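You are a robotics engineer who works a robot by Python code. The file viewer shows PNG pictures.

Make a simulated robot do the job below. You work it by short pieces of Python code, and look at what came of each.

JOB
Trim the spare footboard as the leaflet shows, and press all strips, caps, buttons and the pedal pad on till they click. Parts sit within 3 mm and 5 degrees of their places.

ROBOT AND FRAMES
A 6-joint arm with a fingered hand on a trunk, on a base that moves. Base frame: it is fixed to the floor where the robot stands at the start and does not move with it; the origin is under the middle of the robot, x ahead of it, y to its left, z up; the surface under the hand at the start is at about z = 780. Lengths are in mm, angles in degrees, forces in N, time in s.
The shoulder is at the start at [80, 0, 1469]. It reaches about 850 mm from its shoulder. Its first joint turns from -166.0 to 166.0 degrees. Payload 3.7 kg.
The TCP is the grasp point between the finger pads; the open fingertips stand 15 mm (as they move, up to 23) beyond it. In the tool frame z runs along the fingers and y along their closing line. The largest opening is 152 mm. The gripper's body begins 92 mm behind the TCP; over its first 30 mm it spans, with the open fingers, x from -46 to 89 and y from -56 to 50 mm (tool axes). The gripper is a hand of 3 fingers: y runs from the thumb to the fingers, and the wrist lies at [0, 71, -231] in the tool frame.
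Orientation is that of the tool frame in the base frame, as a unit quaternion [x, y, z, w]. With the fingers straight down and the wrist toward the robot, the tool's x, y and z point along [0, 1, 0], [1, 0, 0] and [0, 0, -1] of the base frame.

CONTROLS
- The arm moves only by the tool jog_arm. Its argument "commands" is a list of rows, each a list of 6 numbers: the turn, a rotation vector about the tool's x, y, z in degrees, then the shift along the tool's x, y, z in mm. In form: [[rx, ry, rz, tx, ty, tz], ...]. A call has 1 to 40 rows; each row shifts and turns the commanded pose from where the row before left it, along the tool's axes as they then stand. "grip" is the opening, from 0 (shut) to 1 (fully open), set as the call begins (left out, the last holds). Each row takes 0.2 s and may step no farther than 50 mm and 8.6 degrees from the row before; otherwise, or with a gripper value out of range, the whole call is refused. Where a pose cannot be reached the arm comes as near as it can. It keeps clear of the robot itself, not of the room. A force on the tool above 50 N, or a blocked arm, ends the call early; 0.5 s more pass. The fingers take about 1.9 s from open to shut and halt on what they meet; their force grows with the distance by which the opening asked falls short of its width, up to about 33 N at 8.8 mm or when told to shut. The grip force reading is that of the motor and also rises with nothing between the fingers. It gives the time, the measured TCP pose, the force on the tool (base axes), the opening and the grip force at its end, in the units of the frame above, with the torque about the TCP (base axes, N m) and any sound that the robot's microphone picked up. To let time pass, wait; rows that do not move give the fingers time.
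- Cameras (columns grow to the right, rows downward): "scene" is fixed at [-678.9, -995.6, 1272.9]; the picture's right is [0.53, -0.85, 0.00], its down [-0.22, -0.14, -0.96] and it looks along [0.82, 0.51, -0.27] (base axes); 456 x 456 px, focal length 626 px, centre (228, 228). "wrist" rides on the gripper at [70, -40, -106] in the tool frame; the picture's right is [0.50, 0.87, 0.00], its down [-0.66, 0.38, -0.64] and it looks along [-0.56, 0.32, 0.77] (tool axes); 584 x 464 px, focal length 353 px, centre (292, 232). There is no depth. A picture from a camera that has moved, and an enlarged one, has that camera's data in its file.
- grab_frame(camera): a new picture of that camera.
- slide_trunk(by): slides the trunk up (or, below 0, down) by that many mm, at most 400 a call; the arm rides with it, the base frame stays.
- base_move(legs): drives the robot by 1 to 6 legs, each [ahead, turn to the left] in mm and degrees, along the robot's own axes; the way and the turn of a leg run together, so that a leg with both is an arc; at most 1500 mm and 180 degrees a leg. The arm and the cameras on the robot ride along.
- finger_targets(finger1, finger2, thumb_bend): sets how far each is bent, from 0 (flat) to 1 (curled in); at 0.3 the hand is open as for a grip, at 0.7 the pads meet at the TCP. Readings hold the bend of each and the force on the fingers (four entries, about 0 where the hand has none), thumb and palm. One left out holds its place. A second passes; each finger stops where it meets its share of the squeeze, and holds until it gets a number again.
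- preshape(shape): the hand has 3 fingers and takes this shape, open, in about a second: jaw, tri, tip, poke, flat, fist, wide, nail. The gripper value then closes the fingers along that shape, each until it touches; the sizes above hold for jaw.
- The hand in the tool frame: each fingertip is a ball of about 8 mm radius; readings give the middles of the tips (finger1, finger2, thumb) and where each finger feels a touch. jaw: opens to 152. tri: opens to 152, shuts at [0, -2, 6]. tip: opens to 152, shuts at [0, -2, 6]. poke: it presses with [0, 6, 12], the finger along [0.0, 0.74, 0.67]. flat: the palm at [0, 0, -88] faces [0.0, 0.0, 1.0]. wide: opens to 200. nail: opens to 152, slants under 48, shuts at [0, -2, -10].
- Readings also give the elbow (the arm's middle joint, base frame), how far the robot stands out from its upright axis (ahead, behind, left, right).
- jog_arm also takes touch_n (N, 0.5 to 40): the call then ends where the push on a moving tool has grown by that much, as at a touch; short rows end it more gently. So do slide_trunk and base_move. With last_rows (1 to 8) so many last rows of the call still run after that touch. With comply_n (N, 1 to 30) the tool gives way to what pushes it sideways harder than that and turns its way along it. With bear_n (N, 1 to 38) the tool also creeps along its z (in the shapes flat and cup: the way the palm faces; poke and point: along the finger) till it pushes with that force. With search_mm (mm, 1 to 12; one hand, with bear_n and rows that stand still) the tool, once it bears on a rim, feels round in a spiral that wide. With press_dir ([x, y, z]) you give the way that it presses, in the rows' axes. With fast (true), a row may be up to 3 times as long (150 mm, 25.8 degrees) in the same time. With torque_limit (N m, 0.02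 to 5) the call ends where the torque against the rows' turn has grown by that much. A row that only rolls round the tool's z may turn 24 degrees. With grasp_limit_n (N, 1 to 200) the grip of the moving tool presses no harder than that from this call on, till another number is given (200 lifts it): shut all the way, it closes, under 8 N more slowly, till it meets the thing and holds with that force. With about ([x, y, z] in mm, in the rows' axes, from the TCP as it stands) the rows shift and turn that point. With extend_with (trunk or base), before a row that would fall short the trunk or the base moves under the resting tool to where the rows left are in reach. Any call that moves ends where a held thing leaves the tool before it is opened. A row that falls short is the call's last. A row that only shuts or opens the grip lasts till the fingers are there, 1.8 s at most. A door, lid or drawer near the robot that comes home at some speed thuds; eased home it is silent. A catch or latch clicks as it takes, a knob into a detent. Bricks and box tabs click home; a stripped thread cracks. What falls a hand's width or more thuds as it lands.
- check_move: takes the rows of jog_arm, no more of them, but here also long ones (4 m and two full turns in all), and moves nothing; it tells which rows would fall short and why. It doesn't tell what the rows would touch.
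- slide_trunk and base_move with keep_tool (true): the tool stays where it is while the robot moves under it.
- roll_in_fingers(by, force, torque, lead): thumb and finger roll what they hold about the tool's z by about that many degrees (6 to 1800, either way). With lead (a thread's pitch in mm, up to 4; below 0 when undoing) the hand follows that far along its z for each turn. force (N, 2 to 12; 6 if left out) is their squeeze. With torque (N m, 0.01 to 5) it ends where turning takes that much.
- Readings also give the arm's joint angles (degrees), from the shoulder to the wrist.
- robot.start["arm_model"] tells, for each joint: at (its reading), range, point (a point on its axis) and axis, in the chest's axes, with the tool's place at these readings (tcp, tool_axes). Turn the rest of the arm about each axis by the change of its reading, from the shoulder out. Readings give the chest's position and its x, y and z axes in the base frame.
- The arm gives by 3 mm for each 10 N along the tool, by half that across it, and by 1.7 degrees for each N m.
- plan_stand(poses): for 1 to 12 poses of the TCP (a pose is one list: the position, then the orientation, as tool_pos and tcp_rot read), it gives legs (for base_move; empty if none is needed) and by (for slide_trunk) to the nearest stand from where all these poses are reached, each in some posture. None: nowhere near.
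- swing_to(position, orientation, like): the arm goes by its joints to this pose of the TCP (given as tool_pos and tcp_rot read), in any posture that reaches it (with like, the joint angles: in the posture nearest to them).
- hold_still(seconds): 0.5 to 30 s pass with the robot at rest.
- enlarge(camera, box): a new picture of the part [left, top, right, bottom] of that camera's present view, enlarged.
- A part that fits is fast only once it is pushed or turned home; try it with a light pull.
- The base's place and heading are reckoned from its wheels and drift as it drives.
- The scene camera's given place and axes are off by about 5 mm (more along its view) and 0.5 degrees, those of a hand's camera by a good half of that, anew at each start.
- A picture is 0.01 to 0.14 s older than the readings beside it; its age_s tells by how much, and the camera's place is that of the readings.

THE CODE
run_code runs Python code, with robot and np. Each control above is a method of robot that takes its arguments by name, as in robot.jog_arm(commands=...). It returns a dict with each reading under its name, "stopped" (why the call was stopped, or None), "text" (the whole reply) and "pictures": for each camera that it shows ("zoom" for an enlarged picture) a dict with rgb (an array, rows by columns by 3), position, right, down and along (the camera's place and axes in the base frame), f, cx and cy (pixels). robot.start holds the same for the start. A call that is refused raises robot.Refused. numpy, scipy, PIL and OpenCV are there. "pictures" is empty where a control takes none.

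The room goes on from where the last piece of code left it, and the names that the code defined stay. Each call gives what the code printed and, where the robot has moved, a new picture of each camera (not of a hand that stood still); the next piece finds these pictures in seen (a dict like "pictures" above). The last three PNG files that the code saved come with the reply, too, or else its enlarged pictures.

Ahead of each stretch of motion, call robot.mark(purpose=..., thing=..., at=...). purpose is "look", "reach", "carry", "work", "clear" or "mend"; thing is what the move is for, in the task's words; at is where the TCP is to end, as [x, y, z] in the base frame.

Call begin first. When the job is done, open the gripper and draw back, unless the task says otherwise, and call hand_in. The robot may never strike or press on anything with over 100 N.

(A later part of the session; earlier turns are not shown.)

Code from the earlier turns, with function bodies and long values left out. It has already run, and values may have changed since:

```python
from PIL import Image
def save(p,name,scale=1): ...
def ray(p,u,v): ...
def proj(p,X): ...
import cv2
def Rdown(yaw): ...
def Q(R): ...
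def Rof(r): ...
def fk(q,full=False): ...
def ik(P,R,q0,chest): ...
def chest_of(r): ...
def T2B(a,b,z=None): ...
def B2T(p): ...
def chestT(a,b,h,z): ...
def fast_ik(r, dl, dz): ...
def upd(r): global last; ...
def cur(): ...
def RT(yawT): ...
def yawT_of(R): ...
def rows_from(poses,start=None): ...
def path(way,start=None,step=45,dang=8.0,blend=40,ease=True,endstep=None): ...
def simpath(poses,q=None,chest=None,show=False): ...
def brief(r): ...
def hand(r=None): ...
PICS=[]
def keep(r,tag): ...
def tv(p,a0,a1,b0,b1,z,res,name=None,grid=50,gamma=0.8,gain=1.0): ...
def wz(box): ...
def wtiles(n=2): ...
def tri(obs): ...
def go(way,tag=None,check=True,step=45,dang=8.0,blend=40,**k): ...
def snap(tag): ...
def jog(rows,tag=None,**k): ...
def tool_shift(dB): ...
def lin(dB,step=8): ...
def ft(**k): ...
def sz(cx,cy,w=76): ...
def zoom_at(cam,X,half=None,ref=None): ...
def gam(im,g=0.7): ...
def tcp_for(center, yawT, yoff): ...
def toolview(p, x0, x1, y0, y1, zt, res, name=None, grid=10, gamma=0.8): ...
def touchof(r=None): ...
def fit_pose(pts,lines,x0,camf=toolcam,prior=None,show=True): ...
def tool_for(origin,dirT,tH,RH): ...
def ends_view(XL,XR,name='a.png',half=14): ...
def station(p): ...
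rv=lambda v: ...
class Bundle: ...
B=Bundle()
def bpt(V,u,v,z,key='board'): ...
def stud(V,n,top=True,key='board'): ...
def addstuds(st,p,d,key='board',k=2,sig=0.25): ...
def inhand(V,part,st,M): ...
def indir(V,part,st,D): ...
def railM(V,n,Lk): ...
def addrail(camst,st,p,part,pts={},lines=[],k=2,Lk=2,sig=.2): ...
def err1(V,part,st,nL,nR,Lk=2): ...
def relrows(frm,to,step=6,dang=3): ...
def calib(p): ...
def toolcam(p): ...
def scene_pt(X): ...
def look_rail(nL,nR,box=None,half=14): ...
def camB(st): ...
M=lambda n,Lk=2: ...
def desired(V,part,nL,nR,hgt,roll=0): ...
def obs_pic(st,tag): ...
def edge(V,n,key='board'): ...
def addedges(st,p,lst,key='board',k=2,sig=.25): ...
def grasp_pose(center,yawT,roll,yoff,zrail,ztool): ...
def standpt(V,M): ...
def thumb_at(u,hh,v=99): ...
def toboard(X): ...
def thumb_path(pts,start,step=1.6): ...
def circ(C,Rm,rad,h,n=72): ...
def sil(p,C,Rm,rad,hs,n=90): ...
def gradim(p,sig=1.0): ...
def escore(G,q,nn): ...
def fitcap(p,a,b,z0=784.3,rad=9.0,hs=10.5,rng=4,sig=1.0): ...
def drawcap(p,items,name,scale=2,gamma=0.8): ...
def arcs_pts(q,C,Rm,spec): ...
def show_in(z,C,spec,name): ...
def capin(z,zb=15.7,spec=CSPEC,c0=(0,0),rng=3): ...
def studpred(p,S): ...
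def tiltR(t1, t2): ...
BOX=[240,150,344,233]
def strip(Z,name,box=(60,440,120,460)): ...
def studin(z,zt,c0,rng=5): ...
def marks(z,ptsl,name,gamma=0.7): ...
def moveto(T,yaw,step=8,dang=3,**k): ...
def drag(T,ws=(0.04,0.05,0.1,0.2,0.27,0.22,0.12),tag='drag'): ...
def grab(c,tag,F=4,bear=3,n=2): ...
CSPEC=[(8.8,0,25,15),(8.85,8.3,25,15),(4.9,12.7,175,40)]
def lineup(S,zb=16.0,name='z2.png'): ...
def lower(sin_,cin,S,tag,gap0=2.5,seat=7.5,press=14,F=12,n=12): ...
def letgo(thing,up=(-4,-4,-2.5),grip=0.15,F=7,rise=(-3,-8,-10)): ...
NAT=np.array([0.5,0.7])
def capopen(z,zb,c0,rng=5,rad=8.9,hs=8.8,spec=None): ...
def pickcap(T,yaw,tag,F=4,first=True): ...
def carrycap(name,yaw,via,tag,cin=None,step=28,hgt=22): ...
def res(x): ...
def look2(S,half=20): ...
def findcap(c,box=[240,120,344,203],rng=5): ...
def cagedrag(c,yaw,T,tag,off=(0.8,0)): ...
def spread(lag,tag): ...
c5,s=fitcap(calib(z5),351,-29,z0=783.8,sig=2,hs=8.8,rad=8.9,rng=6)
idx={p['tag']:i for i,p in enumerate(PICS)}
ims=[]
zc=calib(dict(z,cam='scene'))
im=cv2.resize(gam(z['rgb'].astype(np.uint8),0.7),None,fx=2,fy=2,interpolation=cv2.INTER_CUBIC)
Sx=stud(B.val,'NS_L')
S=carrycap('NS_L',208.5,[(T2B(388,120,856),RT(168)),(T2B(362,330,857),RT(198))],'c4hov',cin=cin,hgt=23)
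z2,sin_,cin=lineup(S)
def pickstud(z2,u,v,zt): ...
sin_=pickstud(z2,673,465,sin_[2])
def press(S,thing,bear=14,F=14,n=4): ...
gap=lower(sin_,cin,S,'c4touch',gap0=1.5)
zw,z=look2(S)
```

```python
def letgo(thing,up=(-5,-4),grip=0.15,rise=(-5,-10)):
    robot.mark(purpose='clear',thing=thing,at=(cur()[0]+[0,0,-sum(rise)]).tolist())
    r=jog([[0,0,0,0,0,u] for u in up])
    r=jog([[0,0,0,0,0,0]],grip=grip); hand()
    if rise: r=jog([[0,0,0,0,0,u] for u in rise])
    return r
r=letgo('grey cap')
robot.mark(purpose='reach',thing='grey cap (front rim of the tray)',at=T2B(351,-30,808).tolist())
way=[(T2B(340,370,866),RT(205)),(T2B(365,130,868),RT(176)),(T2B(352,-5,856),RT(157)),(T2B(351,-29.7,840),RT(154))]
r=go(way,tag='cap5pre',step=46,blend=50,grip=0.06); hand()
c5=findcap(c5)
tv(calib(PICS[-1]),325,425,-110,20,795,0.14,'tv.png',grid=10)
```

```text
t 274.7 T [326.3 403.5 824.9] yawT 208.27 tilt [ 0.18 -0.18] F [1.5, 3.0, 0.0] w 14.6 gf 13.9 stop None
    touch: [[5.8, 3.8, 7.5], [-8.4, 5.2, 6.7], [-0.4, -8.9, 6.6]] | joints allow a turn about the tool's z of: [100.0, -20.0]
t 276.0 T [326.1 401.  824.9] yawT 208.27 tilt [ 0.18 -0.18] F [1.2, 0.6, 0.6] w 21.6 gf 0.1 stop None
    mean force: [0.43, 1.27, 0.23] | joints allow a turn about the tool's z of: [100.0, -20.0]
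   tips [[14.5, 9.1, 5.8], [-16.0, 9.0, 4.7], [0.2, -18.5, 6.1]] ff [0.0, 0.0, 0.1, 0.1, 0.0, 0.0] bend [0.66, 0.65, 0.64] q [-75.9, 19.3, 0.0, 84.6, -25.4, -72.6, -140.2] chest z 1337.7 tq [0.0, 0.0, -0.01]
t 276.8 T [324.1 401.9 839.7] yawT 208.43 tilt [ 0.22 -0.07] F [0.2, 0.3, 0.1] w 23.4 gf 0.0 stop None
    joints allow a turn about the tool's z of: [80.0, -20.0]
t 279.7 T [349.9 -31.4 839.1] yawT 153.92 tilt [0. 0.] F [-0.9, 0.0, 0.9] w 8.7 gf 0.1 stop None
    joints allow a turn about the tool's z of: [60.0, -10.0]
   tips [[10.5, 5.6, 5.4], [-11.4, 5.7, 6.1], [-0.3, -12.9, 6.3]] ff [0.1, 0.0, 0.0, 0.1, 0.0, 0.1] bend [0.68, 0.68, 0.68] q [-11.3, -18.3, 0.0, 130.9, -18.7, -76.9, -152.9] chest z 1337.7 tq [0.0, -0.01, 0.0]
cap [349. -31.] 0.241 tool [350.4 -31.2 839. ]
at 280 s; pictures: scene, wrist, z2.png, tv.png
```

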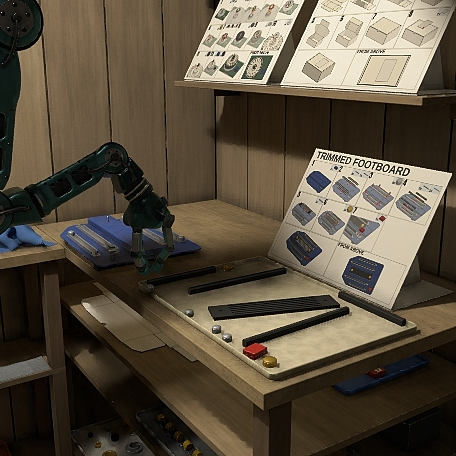

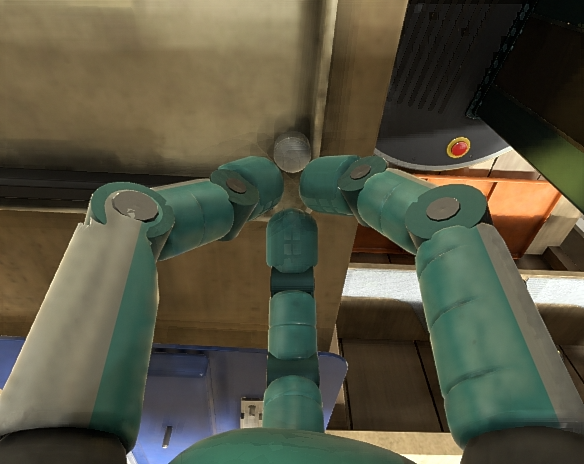

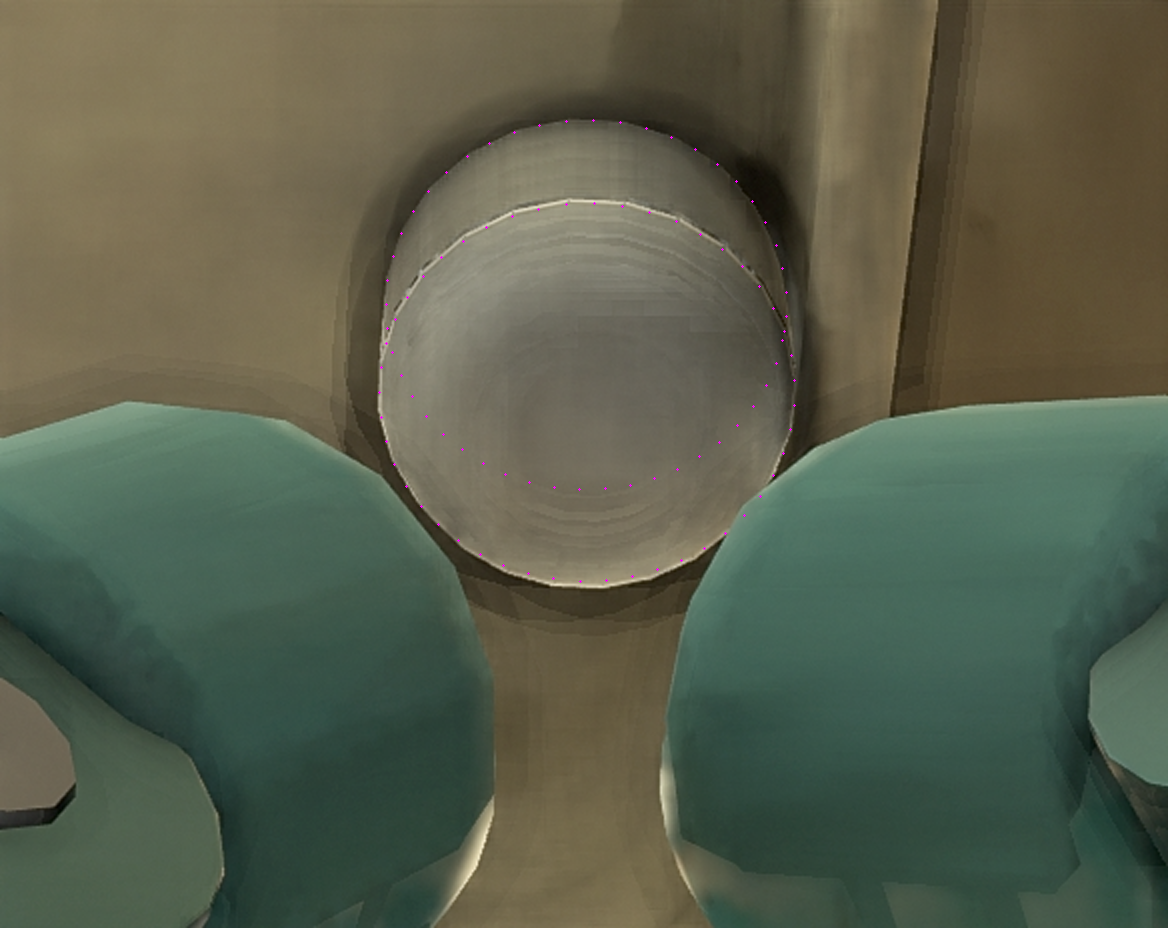

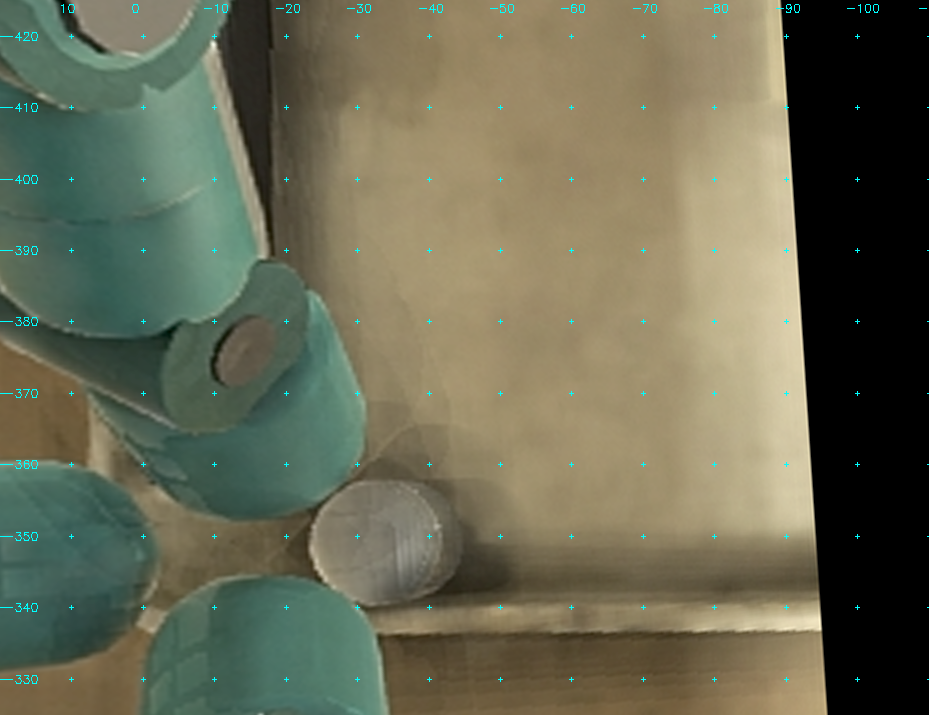

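```python
r=moveto((c5[0]+2.2,c5[1],812.5),153,step=10)
r=jog([[0,0,0,0,0,1.3]]*7,touch_n=1.5,tag='cap5cage'); hand()
robot.mark(purpose='work',thing='grey cap (slide clear of the rim)',at=T2B(381,-57,808).tolist())
rows=[[0,0,0]+tool_shift(T2B(*d,0)-T2B(0,0,0)) for d in [(2,-1),(1.5,-3),(3,-6),(7,-7.5),(9,-5.5),(6,-2.3),(1.8,-0.6)]]
r=jog(rows,bear_n=2.5,tag='cap5drag'); hand()
z2=wz(BOX); save(z2,'z2.png',2)
```

```text
t 281.0 T [351.1 -29.6 813.1] yawT 152.94 tilt [-0.17 -0.16] F [-0.2, 0.5, -0.1] w 8.7 gf 0.0 stop None
    joints allow a turn about the tool's z of: [70.0, -10.0]
t 282.5 T [352.4 -29.3 808.8] yawT 152.94 tilt [-0.17 -0.16] F [0.2, 0.2, -0.2] w 8.8 gf 0.0 stop stopped in row 5: the force on the tool changed by as much as was asked; the commanded pose now lies on the row's line, as far along as the tool got
    touch: [[7.2, 8.6, 14.5], -, -] | joints allow a turn about the tool's z of: [70.0, -10.0] | stopped in row 5: the force on the tool changed by as much as was asked; the commanded pose now lies on the row's line, as far along as the tool got
   tips [[10.5, 5.6, 5.4], [-11.4, 5.7, 6.1], [-0.3, -12.9, 6.3]] ff [0.3, 0.0, 0.0, 0.0, 0.1, 0.0] bend [0.68, 0.68, 0.68] q [-11.9, -19.0, 0.0, 124.7, -20.2, -71.1, -149.0] chest z 1337.7 tq [-0.02, 0.0, 0.0]
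t 284.4 T [382.  -55.7 808.3] yawT 153.09 tilt [-0.16  0.  ] F [-0.6, 0.0, 1.2] w 9.1 gf 0.0 stop None
    touch: [[7.8, 6.8, 13.0], [-8.1, 6.2, 13.0], -] | joints allow a turn about the tool's z of: [70.0, -10.0]
   tips [[11.1, 7.1, 6.0], [-10.9, 6.6, 6.3], [-0.3, -12.9, 6.3]] ff [1.2, 1.2, 0.0, 0.1, 0.0, 0.0] bend [0.67, 0.67, 0.68] q [-4.3, -13.7, 0.0, 120.3, -15.4, -69.7, -156.6] chest z 1337.7 tq [0.01, -0.01, 0.01]
at 285 s; pictures: scene, wrist, z2.png
```

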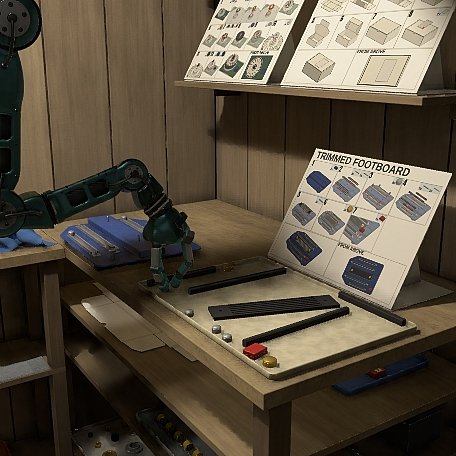

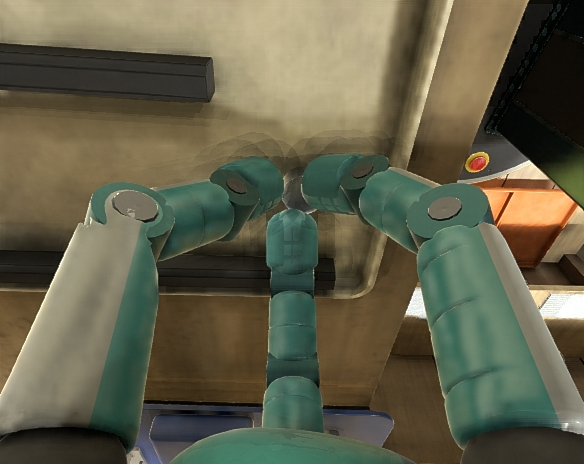

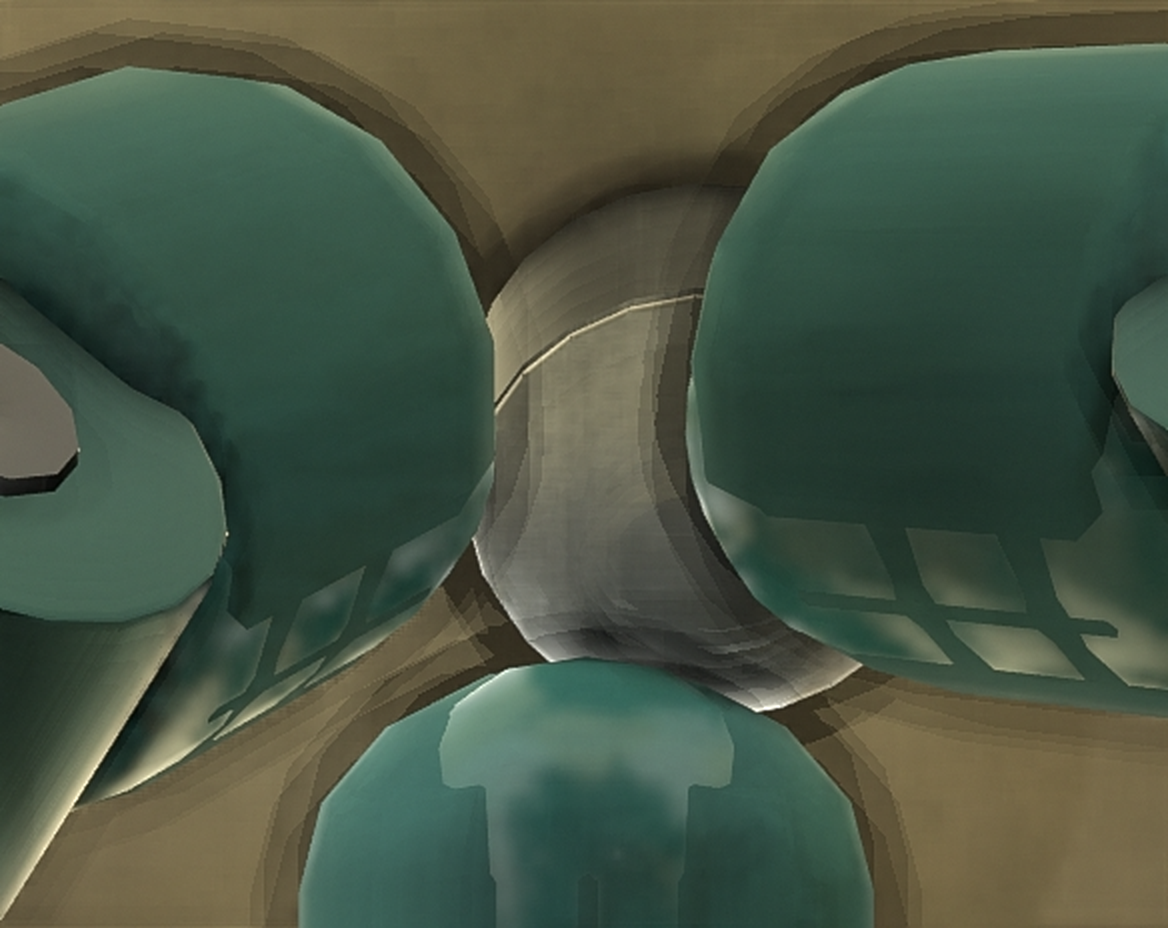

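```python
spread((-4.4,2.2),'cap5sp')
ok=pickcap(None,153,'cap5down',first=False)
Z=[wz(BOX)]; cin=capin(Z[0],16,spec=CSPEC,c0=NAT,rng=2.1); print(ok,cin)
```

```text
t 285.9 T [378.6 -54.6 800.5] yawT 153.09 tilt [-0.17 -0.16] F [-0.5, -0.7, -0.5] w 23.8 gf 0.0 stop None
    joints allow a turn about the tool's z of: [80.0, -10.0]
   tips [[17.3, 10.2, 7.0], [-18.0, 10.9, 5.8], [0.2, -20.6, 6.6]] ff [0.1, 0.1, 0.0, 0.0, 0.0, 0.0] bend [0.64, 0.63, 0.64] q [-4.9, -14.6, 0.0, 119.6, -16.0, -68.3, -155.6] chest z 1337.7 tq [0.03, 0.01, 0.02]
cap in hand [ 1.42  1.54 16.88]
t 286.6 T [377.5 -53.9 799.5] yawT 153.09 tilt [-0.17 -0.16] F [-1.1, 0.3, 3.5] w 23.8 gf 0.1 stop None
    touch: [[16.4, 10.9, 16.5], [-16.7, 9.7, 16.1], -] | joints allow a turn about the tool's z of: [80.0, -10.0]
t 287.5 T [377.9 -53.7 799.1] yawT 153.09 tilt [-0.17 -0.16] F [0.0, -0.3, 1.9] w 15.1 gf 4.3 stop None
    mean force: [-0.43, 0.14, 3.27] | touch: [[8.2, 3.3, 8.4], [-7.2, 4.5, 7.3], [-1.2, -9.3, 6.7]] | joints allow a turn about the tool's z of: [80.0, -10.0]
   tips [[13.8, 7.3, 5.8], [-13.2, 7.8, 6.1], [0.2, -15.2, 6.1]] ff [4.8, 4.1, 0.0, 0.0, 3.2, 0.1] bend [0.67, 0.66, 0.66] q [-4.9, -14.8, 0.0, 119.4, -16.0, -67.9, -155.5] chest z 1337.7 tq [-0.01, 0.03, -0.01]
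tip radii [15.6 15.3 15.2]
True [ 0.26  0.76 16.  ]
at 288 s; pictures: scene, wrist, z2.png
```

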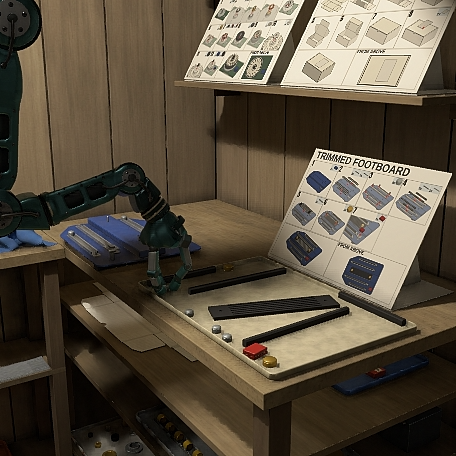

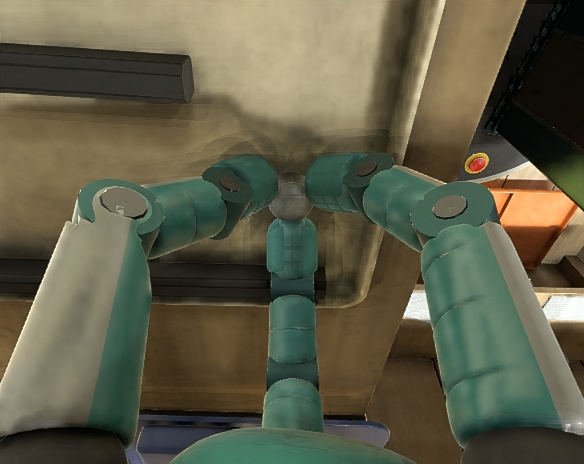

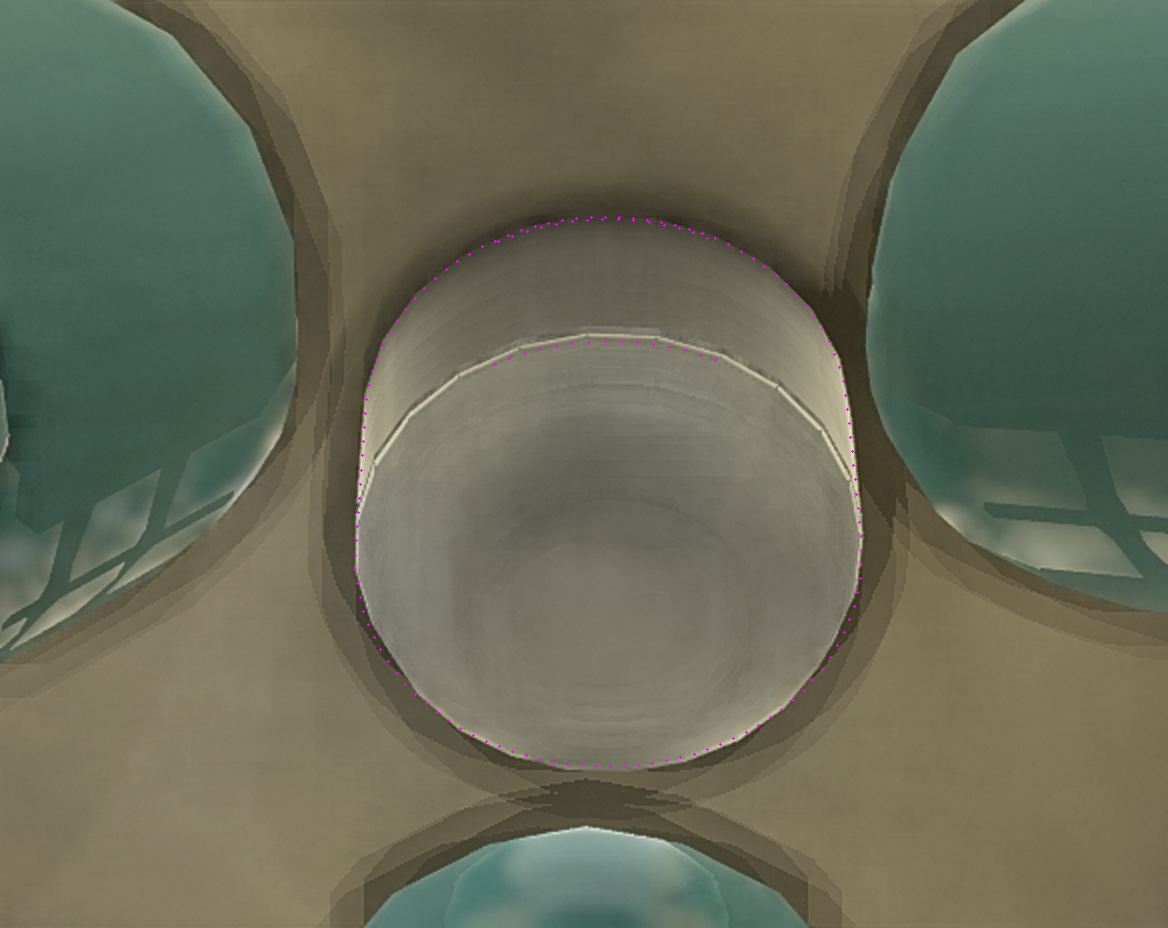

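```python
S=carrycap('NL_L',208.5,[(T2B(386,130,857),RT(175))],'c5hov',cin=cin,hgt=25)
z2,sin_,cin=lineup(S)
```

```text
{'err': np.float64(0.0), 'elbow_z': 995, 'j6': -87, 'j7': 157, 'q': array([ -74.21,   37.88,    0.  ,   58.93,  -25.38,  -65.32, -138.64])}
t 292.8 T [375.3 483.  857.3] yawT 208.43 tilt [0.25 0.04] F [1.4, 0.0, 0.4] w 15.6 gf 3.9 stop None
    touch: [[6.7, 3.9, 8.4], [-7.5, 3.5, 8.4], [-1.9, -9.8, 8.3]] | joints allow a turn about the tool's z of: [50.0, -20.0]
   tips [[12.7, 7.3, 6.6], [-13.5, 6.9, 4.5], [0.2, -15.2, 6.1]] ff [2.5, 2.9, 0.1, 0.1, 2.8, 0.1] bend [0.67, 0.67, 0.65] q [-74.1, 37.8, 0.0, 59.6, -25.3, -65.7, -139.0] chest z 1337.7 tq [0.02, 0.02, 0.04]
stud [ 1.31  1.69 43.12] pred [ 1.16  2.04 43.12] cap [ 1.06  0.28 16.  ]
at 293 s; pictures: scene, wrist, z2.png
```

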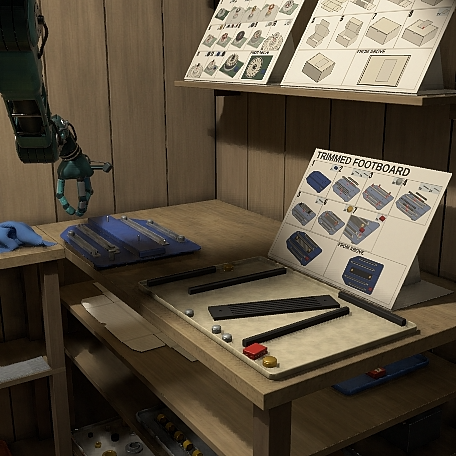

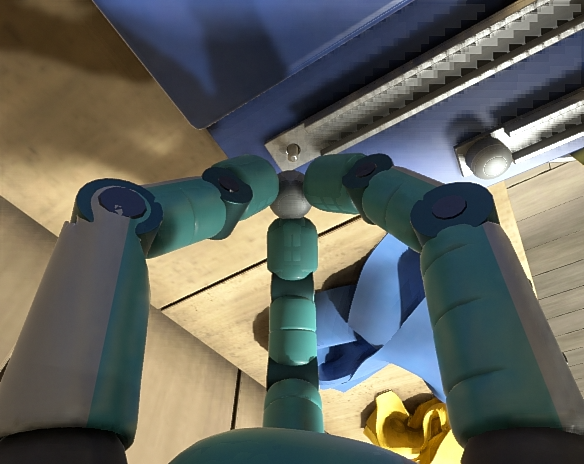

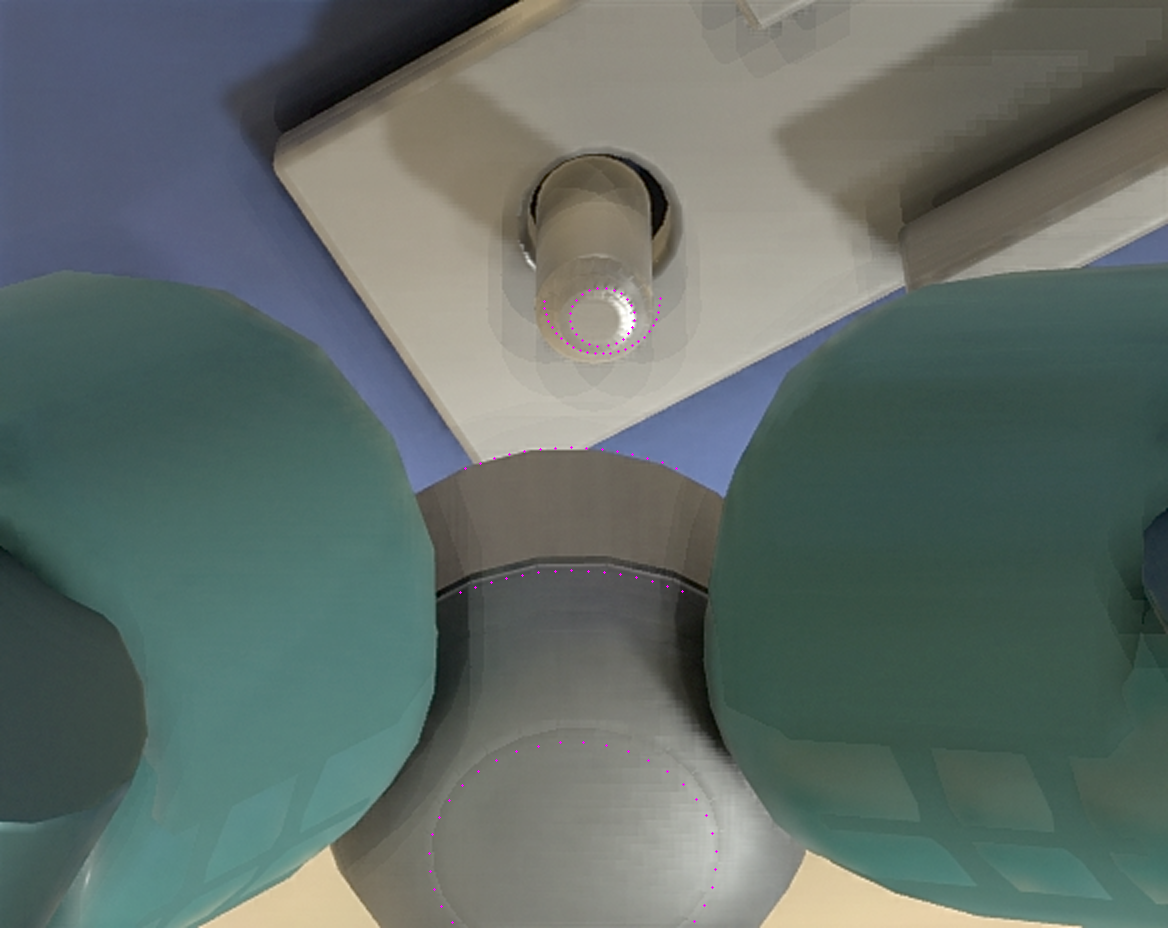

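```python
sin_=pickstud(z2,596,323,sin_[2]); print(sin_)
gap=lower(sin_,cin,S,'c5touch',gap0=2.0)
ok=False
if gap<5.0: ok=press(S,'grey cap',n=4); print(ok)
zw,z=look2(S)
```

```text
[ 0.95  1.58 43.12]
t 294.1 T [375.3 482.  831.7] yawT 208.43 tilt [0.15 0.07] F [0.1, -0.1, -1.4] w 14.9 gf 4.2 stop None
    touch: [[6.5, 3.7, 7.7], [-7.8, 4.7, 7.5], [-1.4, -8.3, 9.0]] | joints allow a turn about the tool's z of: [40.0, -20.0]
t 296.4 T [376.2 480.9 823.9] yawT 208.43 tilt [0.15 0.07] F [0.5, -0.1, 0.8] w 15.6 gf 3.5 stop stopped in row 9: the force on the tool changed by as much as was asked; the commanded pose now lies on the row's line, as far along as the tool got
    touch: [[6.2, 3.9, 7.2], [-8.4, 4.0, 7.6], [-0.2, -8.6, 7.8]] | joints allow a turn about the tool's z of: [30.0, -20.0] | stopped in row 9: the force on the tool changed by as much as was asked; the commanded pose now lies on the row's line, as far along as the tool got
bottom above seat 1.8
   tips [[12.2, 7.0, 4.8], [-13.5, 6.9, 4.5], [0.2, -15.2, 6.1]] ff [2.8, 3.5, 0.0, 0.1, 3.5, 0.0] bend [0.67, 0.67, 0.66] q [-74.1, 38.2, 0.0, 51.8, -26.9, -59.0, -135.3] chest z 1337.7 tq [0.0, 0.01, -0.01]
t 297.3 T [375.3 482.  824.8] yawT 208.43 tilt [0.18 0.18] F [0.5, 0.7, 1.7] w 14.6 gf 13.5 stop None
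    mean force: [-0.15, 0.44, 1.39] | touch: [[6.3, 4.0, 7.8], [-8.5, 4.1, 6.7], [0.7, -9.1, 6.6]] | joints allow a turn about the tool's z of: [30.0, -20.0]
t 298.6 T [375.6 482.4 823.4] yawT 208.43 tilt [0.36 0.36] F [-2.2, 0.8, 12.7] w 15.3 gf 13.7 stop None
    mean force: [-1.51, -0.01, 9.96] | touch: [[6.3, 4.4, 6.7], [-8.4, 3.8, 7.0], [-0.4, -8.9, 8.0]] | joints allow a turn about the tool's z of: [30.0, -20.0] | heard: snap
   tips [[11.2, 5.8, 4.0], [-12.0, 7.0, 5.5], [0.0, -14.0, 4.9]] ff [14.9, 14.6, 0.0, 0.0, 13.6, 0.0] bend [0.69, 0.68, 0.66] q [-74.0, 38.3, 0.0, 50.9, -27.2, -58.1, -134.7] chest z 1337.5 tq [-0.01, -0.02, -0.01]
True
at 299 s; pictures: scene, wrist, z2.png, z1.png
```

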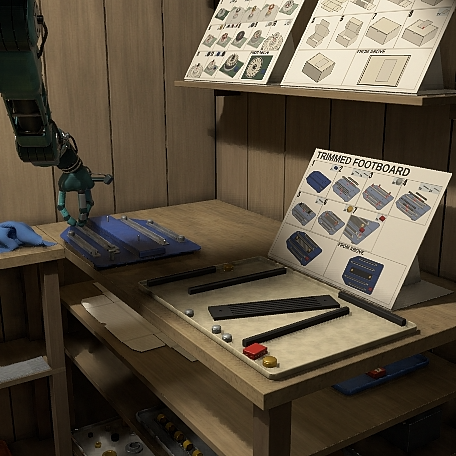

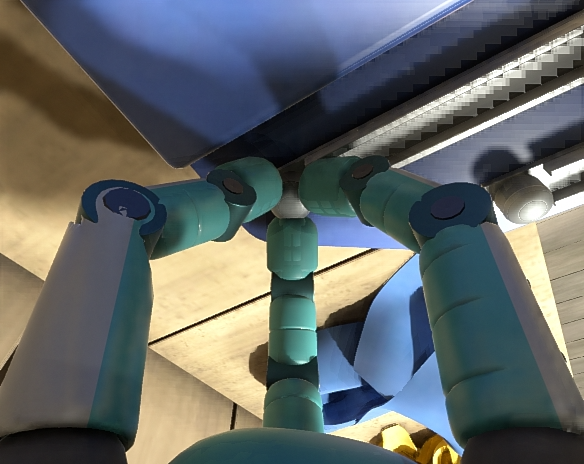

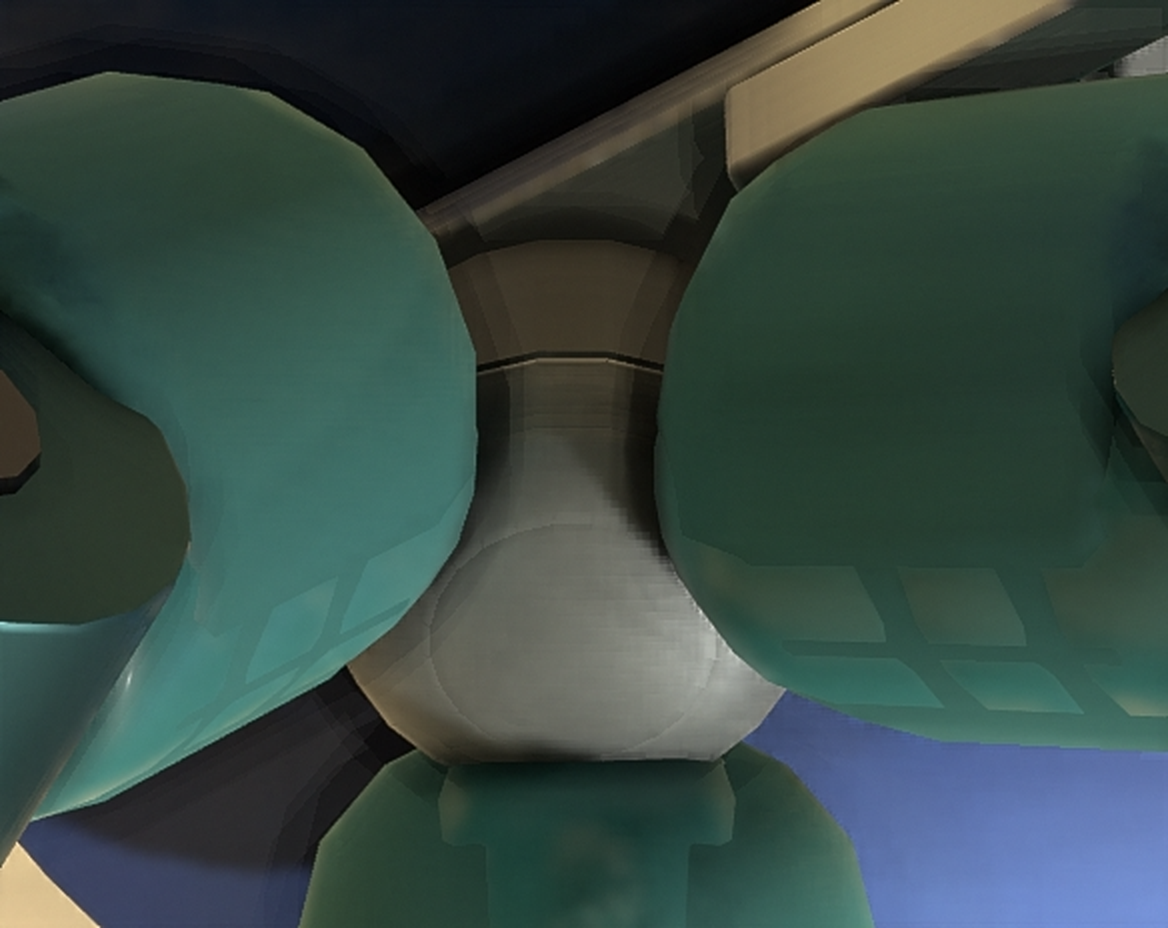

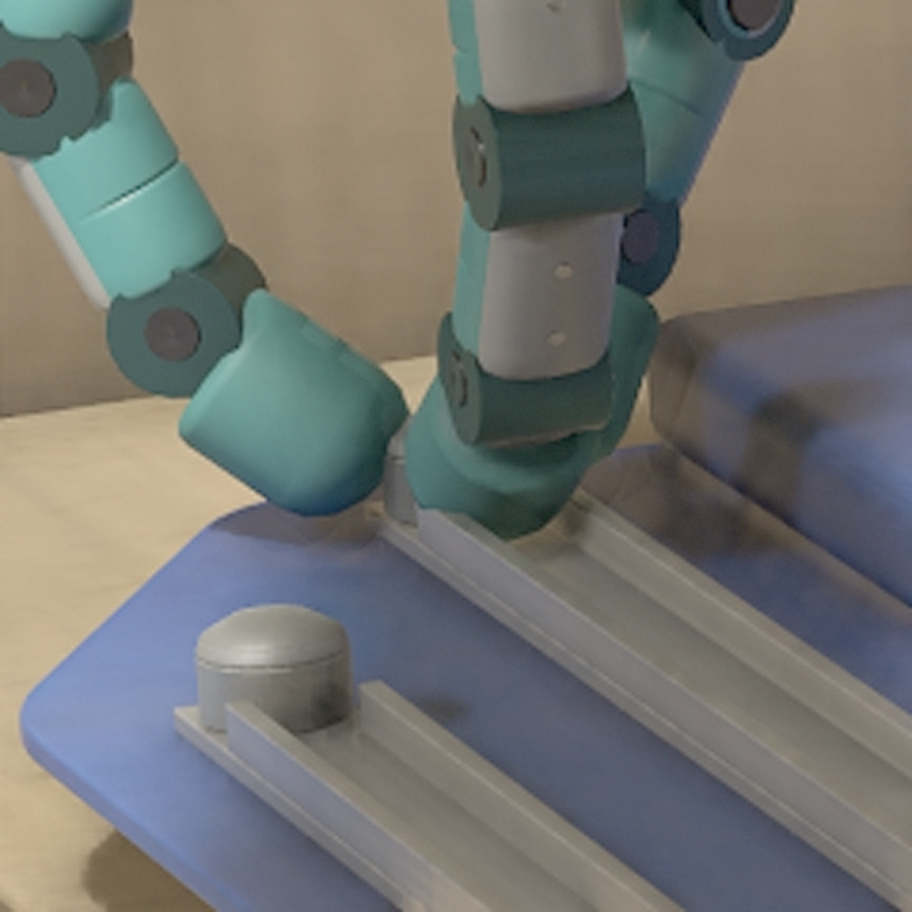

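```python
r=letgo('grey cap',grip=0.13)
robot.mark(purpose='reach',thing='grey cap (front rim of the tray)',at=T2B(356,-198,808).tolist())
way=[(T2B(378,440,866),RT(205)),(T2B(380,100,868),RT(165)),(T2B(360,-165,858),RT(131)),(T2B(356,-198,840),RT(127))]
r=go(way,tag='cap6pre',step=48,blend=50,grip=0.06); hand()
c6=findcap((356,-198),rng=7)
tv(calib(PICS[-1]),325,465,-300,-120,790,0.18,'tv.png',grid=10)
```

```text
t 299.5 T [375.8 481.7 828.6] yawT 208.43 tilt [0.04 0.11] F [1.1, 1.4, 5.6] w 14.2 gf 9.4 stop None
    touch: [[7.0, 2.1, 12.2], [-7.6, 4.0, 11.0], [-1.4, -7.0, 9.9]] | joints allow a turn about the tool's z of: [30.0, -20.0]
t 301.3 T [375.7 481.7 829.1] yawT 208.43 tilt [0. 0.] F [-0.3, 0.0, 0.9] w 20.9 gf 0.0 stop None
    mean force: [0.04, 0.12, 0.4] | joints allow a turn about the tool's z of: [40.0, -20.0]
   tips [[15.7, 9.1, 6.0], [-15.5, 8.7, 5.8], [-0.6, -19.7, 6.3]] ff [0.1, 0.0, 0.0, 0.0, 0.0, 0.0] bend [0.65, 0.65, 0.64] q [-74.1, 38.1, 0.0, 52.8, -26.7, -59.9, -135.7] chest z 1336.9 tq [-0.01, 0.02, -0.01]
t 302.2 T [374.9 478.9 841.2] yawT 208.43 tilt [0. 0.] F [0.3, 0.2, -0.7] w 21.3 gf 0.0 stop None
    joints allow a turn about the tool's z of: [40.0, -20.0]
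t 305.9 T [ 355.  -196.5  837.4] yawT 127.04 tilt [0.08 0.31] F [-0.3, -0.1, 0.0] w 9.3 gf 0.0 stop None
    joints allow a turn about the tool's z of: [70.0, -10.0]
   tips [[10.5, 5.8, 5.0], [-11.1, 6.0, 6.4], [0.5, -12.7, 6.2]] ff [0.0, 0.0, 0.1, 0.0, 0.1, 0.1] bend [0.68, 0.68, 0.67] q [24.4, -7.1, 0.0, 121.1, -12.7, -76.3, -161.1] chest z 1336.0 tq [0.0, 0.02, 0.0]
cap [ 355.  -197.4] 0.148 tool [ 354.9 -196.6  836.7]
at 306 s; pictures: scene, wrist, z2.png, tv.png
```

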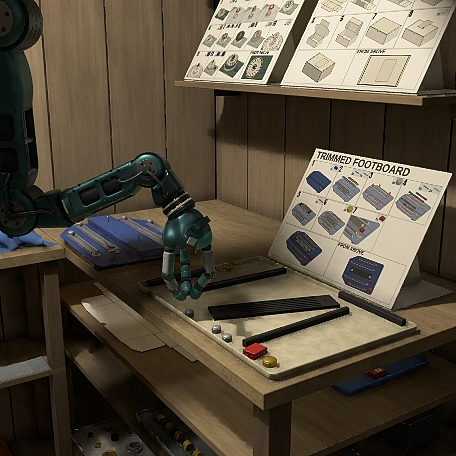

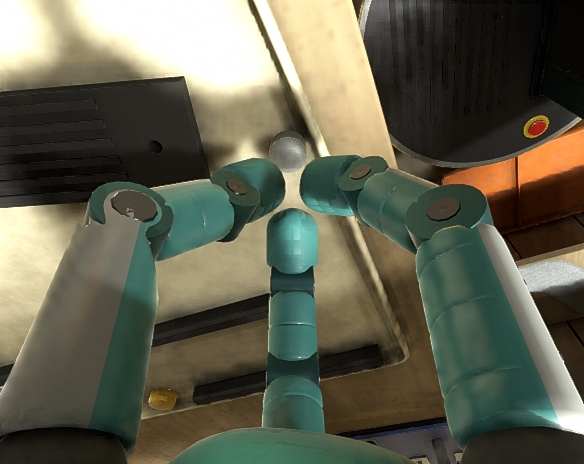

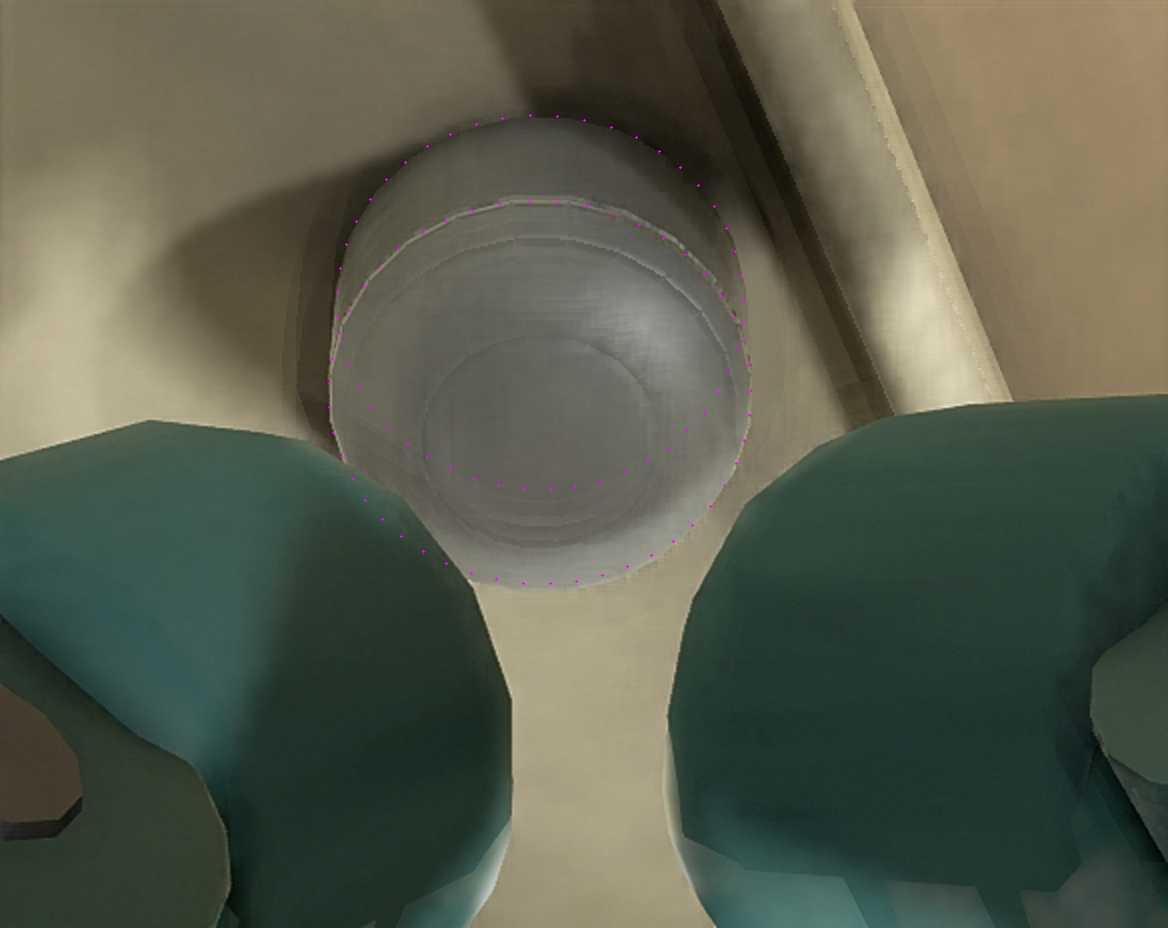

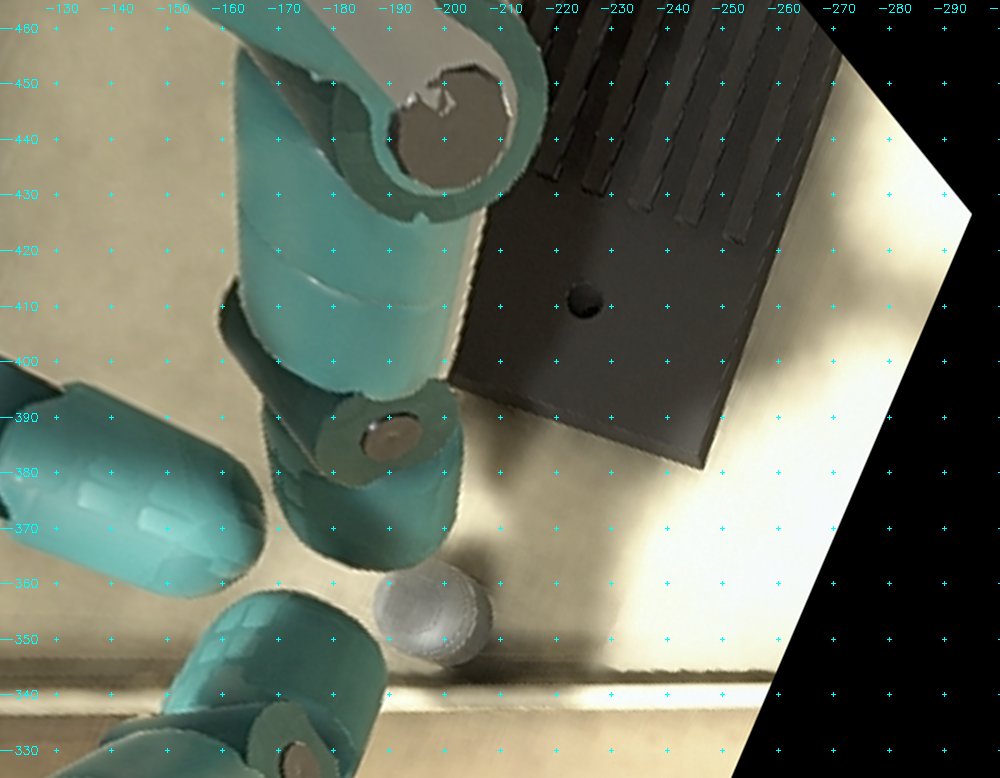

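```python
r=moveto((c6[0]+0.8,c6[1],812),127,step=10)
r=jog([[0,0,0,0,0,1.3]]*7,touch_n=1.5,tag='cap6cage'); hand()
r=drag((384,-150),ws=(0.04,0.09,0.2,0.26,0.23,0.13,0.05),tag='cap6drag')
z2=wz(BOX); save(z2,'z2.png',2)
```

```text
t 307.2 T [ 356.8 -197.9  812.4] yawT 126.59 tilt [ 0.13 -0.45] F [0.8, 0.3, 0.2] w 9.3 gf 0.1 stop None
    joints allow a turn about the tool's z of: [80.0, -10.0]
t 309.0 T [ 357.8 -196.4  808.2] yawT 126.70 tilt [ 0.08 -0.35] F [0.2, -0.1, 1.3] w 9.4 gf 0.0 stop stopped in row 6: the force on the tool changed by as much as was asked; the commanded pose now lies on the row's line, as far along as the tool got
    touch: [[10.5, 8.9, 13.9], -, -] | joints allow a turn about the tool's z of: [80.0, -10.0] | stopped in row 6: the force on the tool changed by as much as was asked; the commanded pose now lies on the row's line, as far along as the tool got
   tips [[10.5, 5.2, 6.0], [-11.1, 6.0, 6.4], [0.5, -12.7, 6.2]] ff [0.8, 0.1, 0.0, 0.0, 0.1, 0.0] bend [0.68, 0.68, 0.67] q [23.7, -8.3, 0.0, 115.4, -14.5, -69.4, -158.4] chest z 1336.0 tq [-0.02, 0.01, 0.01]
t 310.8 T [ 384.  -150.3  807.9] yawT 126.70 tilt [ 0.23 -0.39] F [-0.9, -0.5, 3.5] w 8.7 gf 0.0 stop None
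    touch: [[7.9, 4.1, 13.0], -, -] | joints allow a turn about the tool's z of: [70.0, -20.0]
   tips [[11.1, 7.1, 6.5], [-11.1, 6.0, 6.4], [0.9, -12.4, 6.1]] ff [2.6, 0.0, 0.0, 0.1, 0.2, 0.0] bend [0.67, 0.68, 0.67] q [11.1, -7.8, 0.0, 114.9, -22.2, -73.0, -146.4] chest z 1336.0 tq [0.0, 0.04, 0.02]
at 311 s; pictures: scene, wrist, z2.png
```

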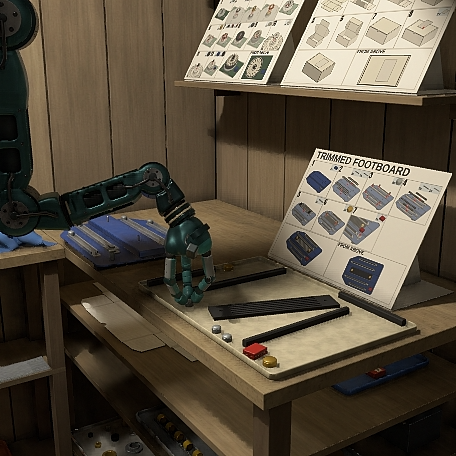

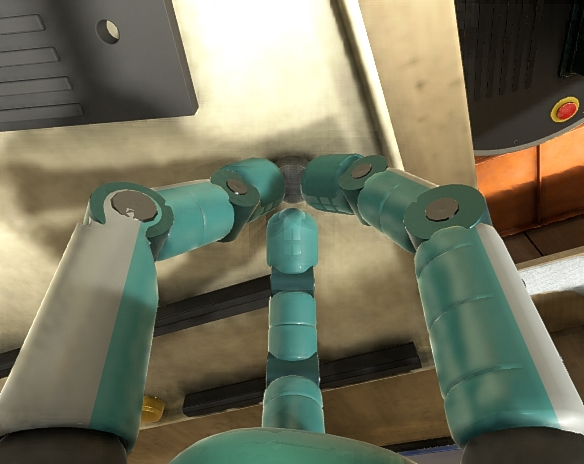

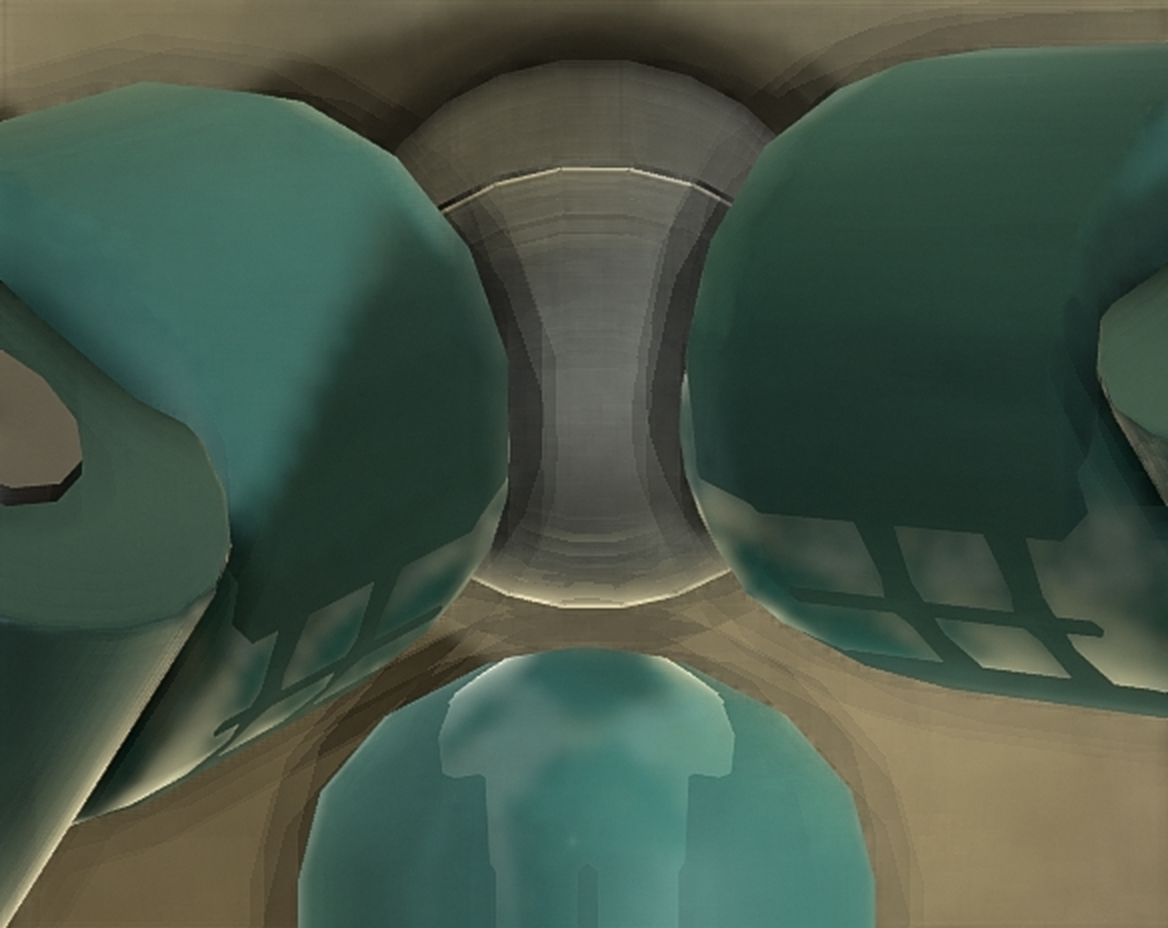

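```python
spread((-1.4,-2.8),'cap6sp')
ok=pickcap(None,127,'cap6down',first=False)
Z=[wz(BOX)]; cin=capin(Z[0],16,spec=CSPEC,c0=NAT,rng=2.1); print(ok,cin)
```

```text
t 312.0 T [ 382.2 -152.4  800.6] yawT 126.70 tilt [ 0.08 -0.35] F [0.3, 0.1, 0.3] w 25.5 gf 0.1 stop None
    joints allow a turn about the tool's z of: [70.0, -20.0]
   tips [[17.8, 9.9, 5.6], [-17.5, 9.1, 6.0], [0.0, -20.3, 6.1]] ff [0.1, 0.0, 0.0, 0.0, 0.0, 0.0] bend [0.64, 0.64, 0.63] q [11.8, -8.0, 0.0, 113.7, -21.9, -71.5, -146.5] chest z 1336.0 tq [-0.01, -0.05, -0.01]
cap in hand [ 1.18  1.22 17.13]
t 312.8 T [ 381.4 -154.2  800.3] yawT 126.59 tilt [ 0.23 -0.4 ] F [0.2, 0.3, 3.8] w 25.7 gf 0.0 stop None
    touch: [[14.8, 11.5, 14.8], [-14.4, 10.8, 15.1], -] | joints allow a turn about the tool's z of: [70.0, -20.0]
t 314.0 T [ 381.4 -154.2  800.2] yawT 126.70 tilt [ 0.17 -0.3 ] F [0.6, 1.0, 2.6] w 15.5 gf 4.5 stop None
    mean force: [-0.61, 0.21, 2.19] | touch: [[8.5, 4.4, 7.0], [-7.2, 5.0, 9.3], [-0.6, -9.8, 7.4]] | joints allow a turn about the tool's z of: [70.0, -20.0]
   tips [[13.2, 8.1, 6.2], [-12.6, 8.6, 5.2], [-0.1, -16.7, 5.6]] ff [3.3, 4.1, 0.0, 0.0, 4.0, 0.0] bend [0.67, 0.67, 0.66] q [12.0, -8.2, 0.0, 113.5, -21.8, -71.1, -146.5] chest z 1336.0 tq [-0.01, -0.01, 0.01]
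tip radii [15.5 15.3 16.7]
True [ 0.74  1.   16.  ]
at 314 s; pictures: scene, wrist, z2.png
```

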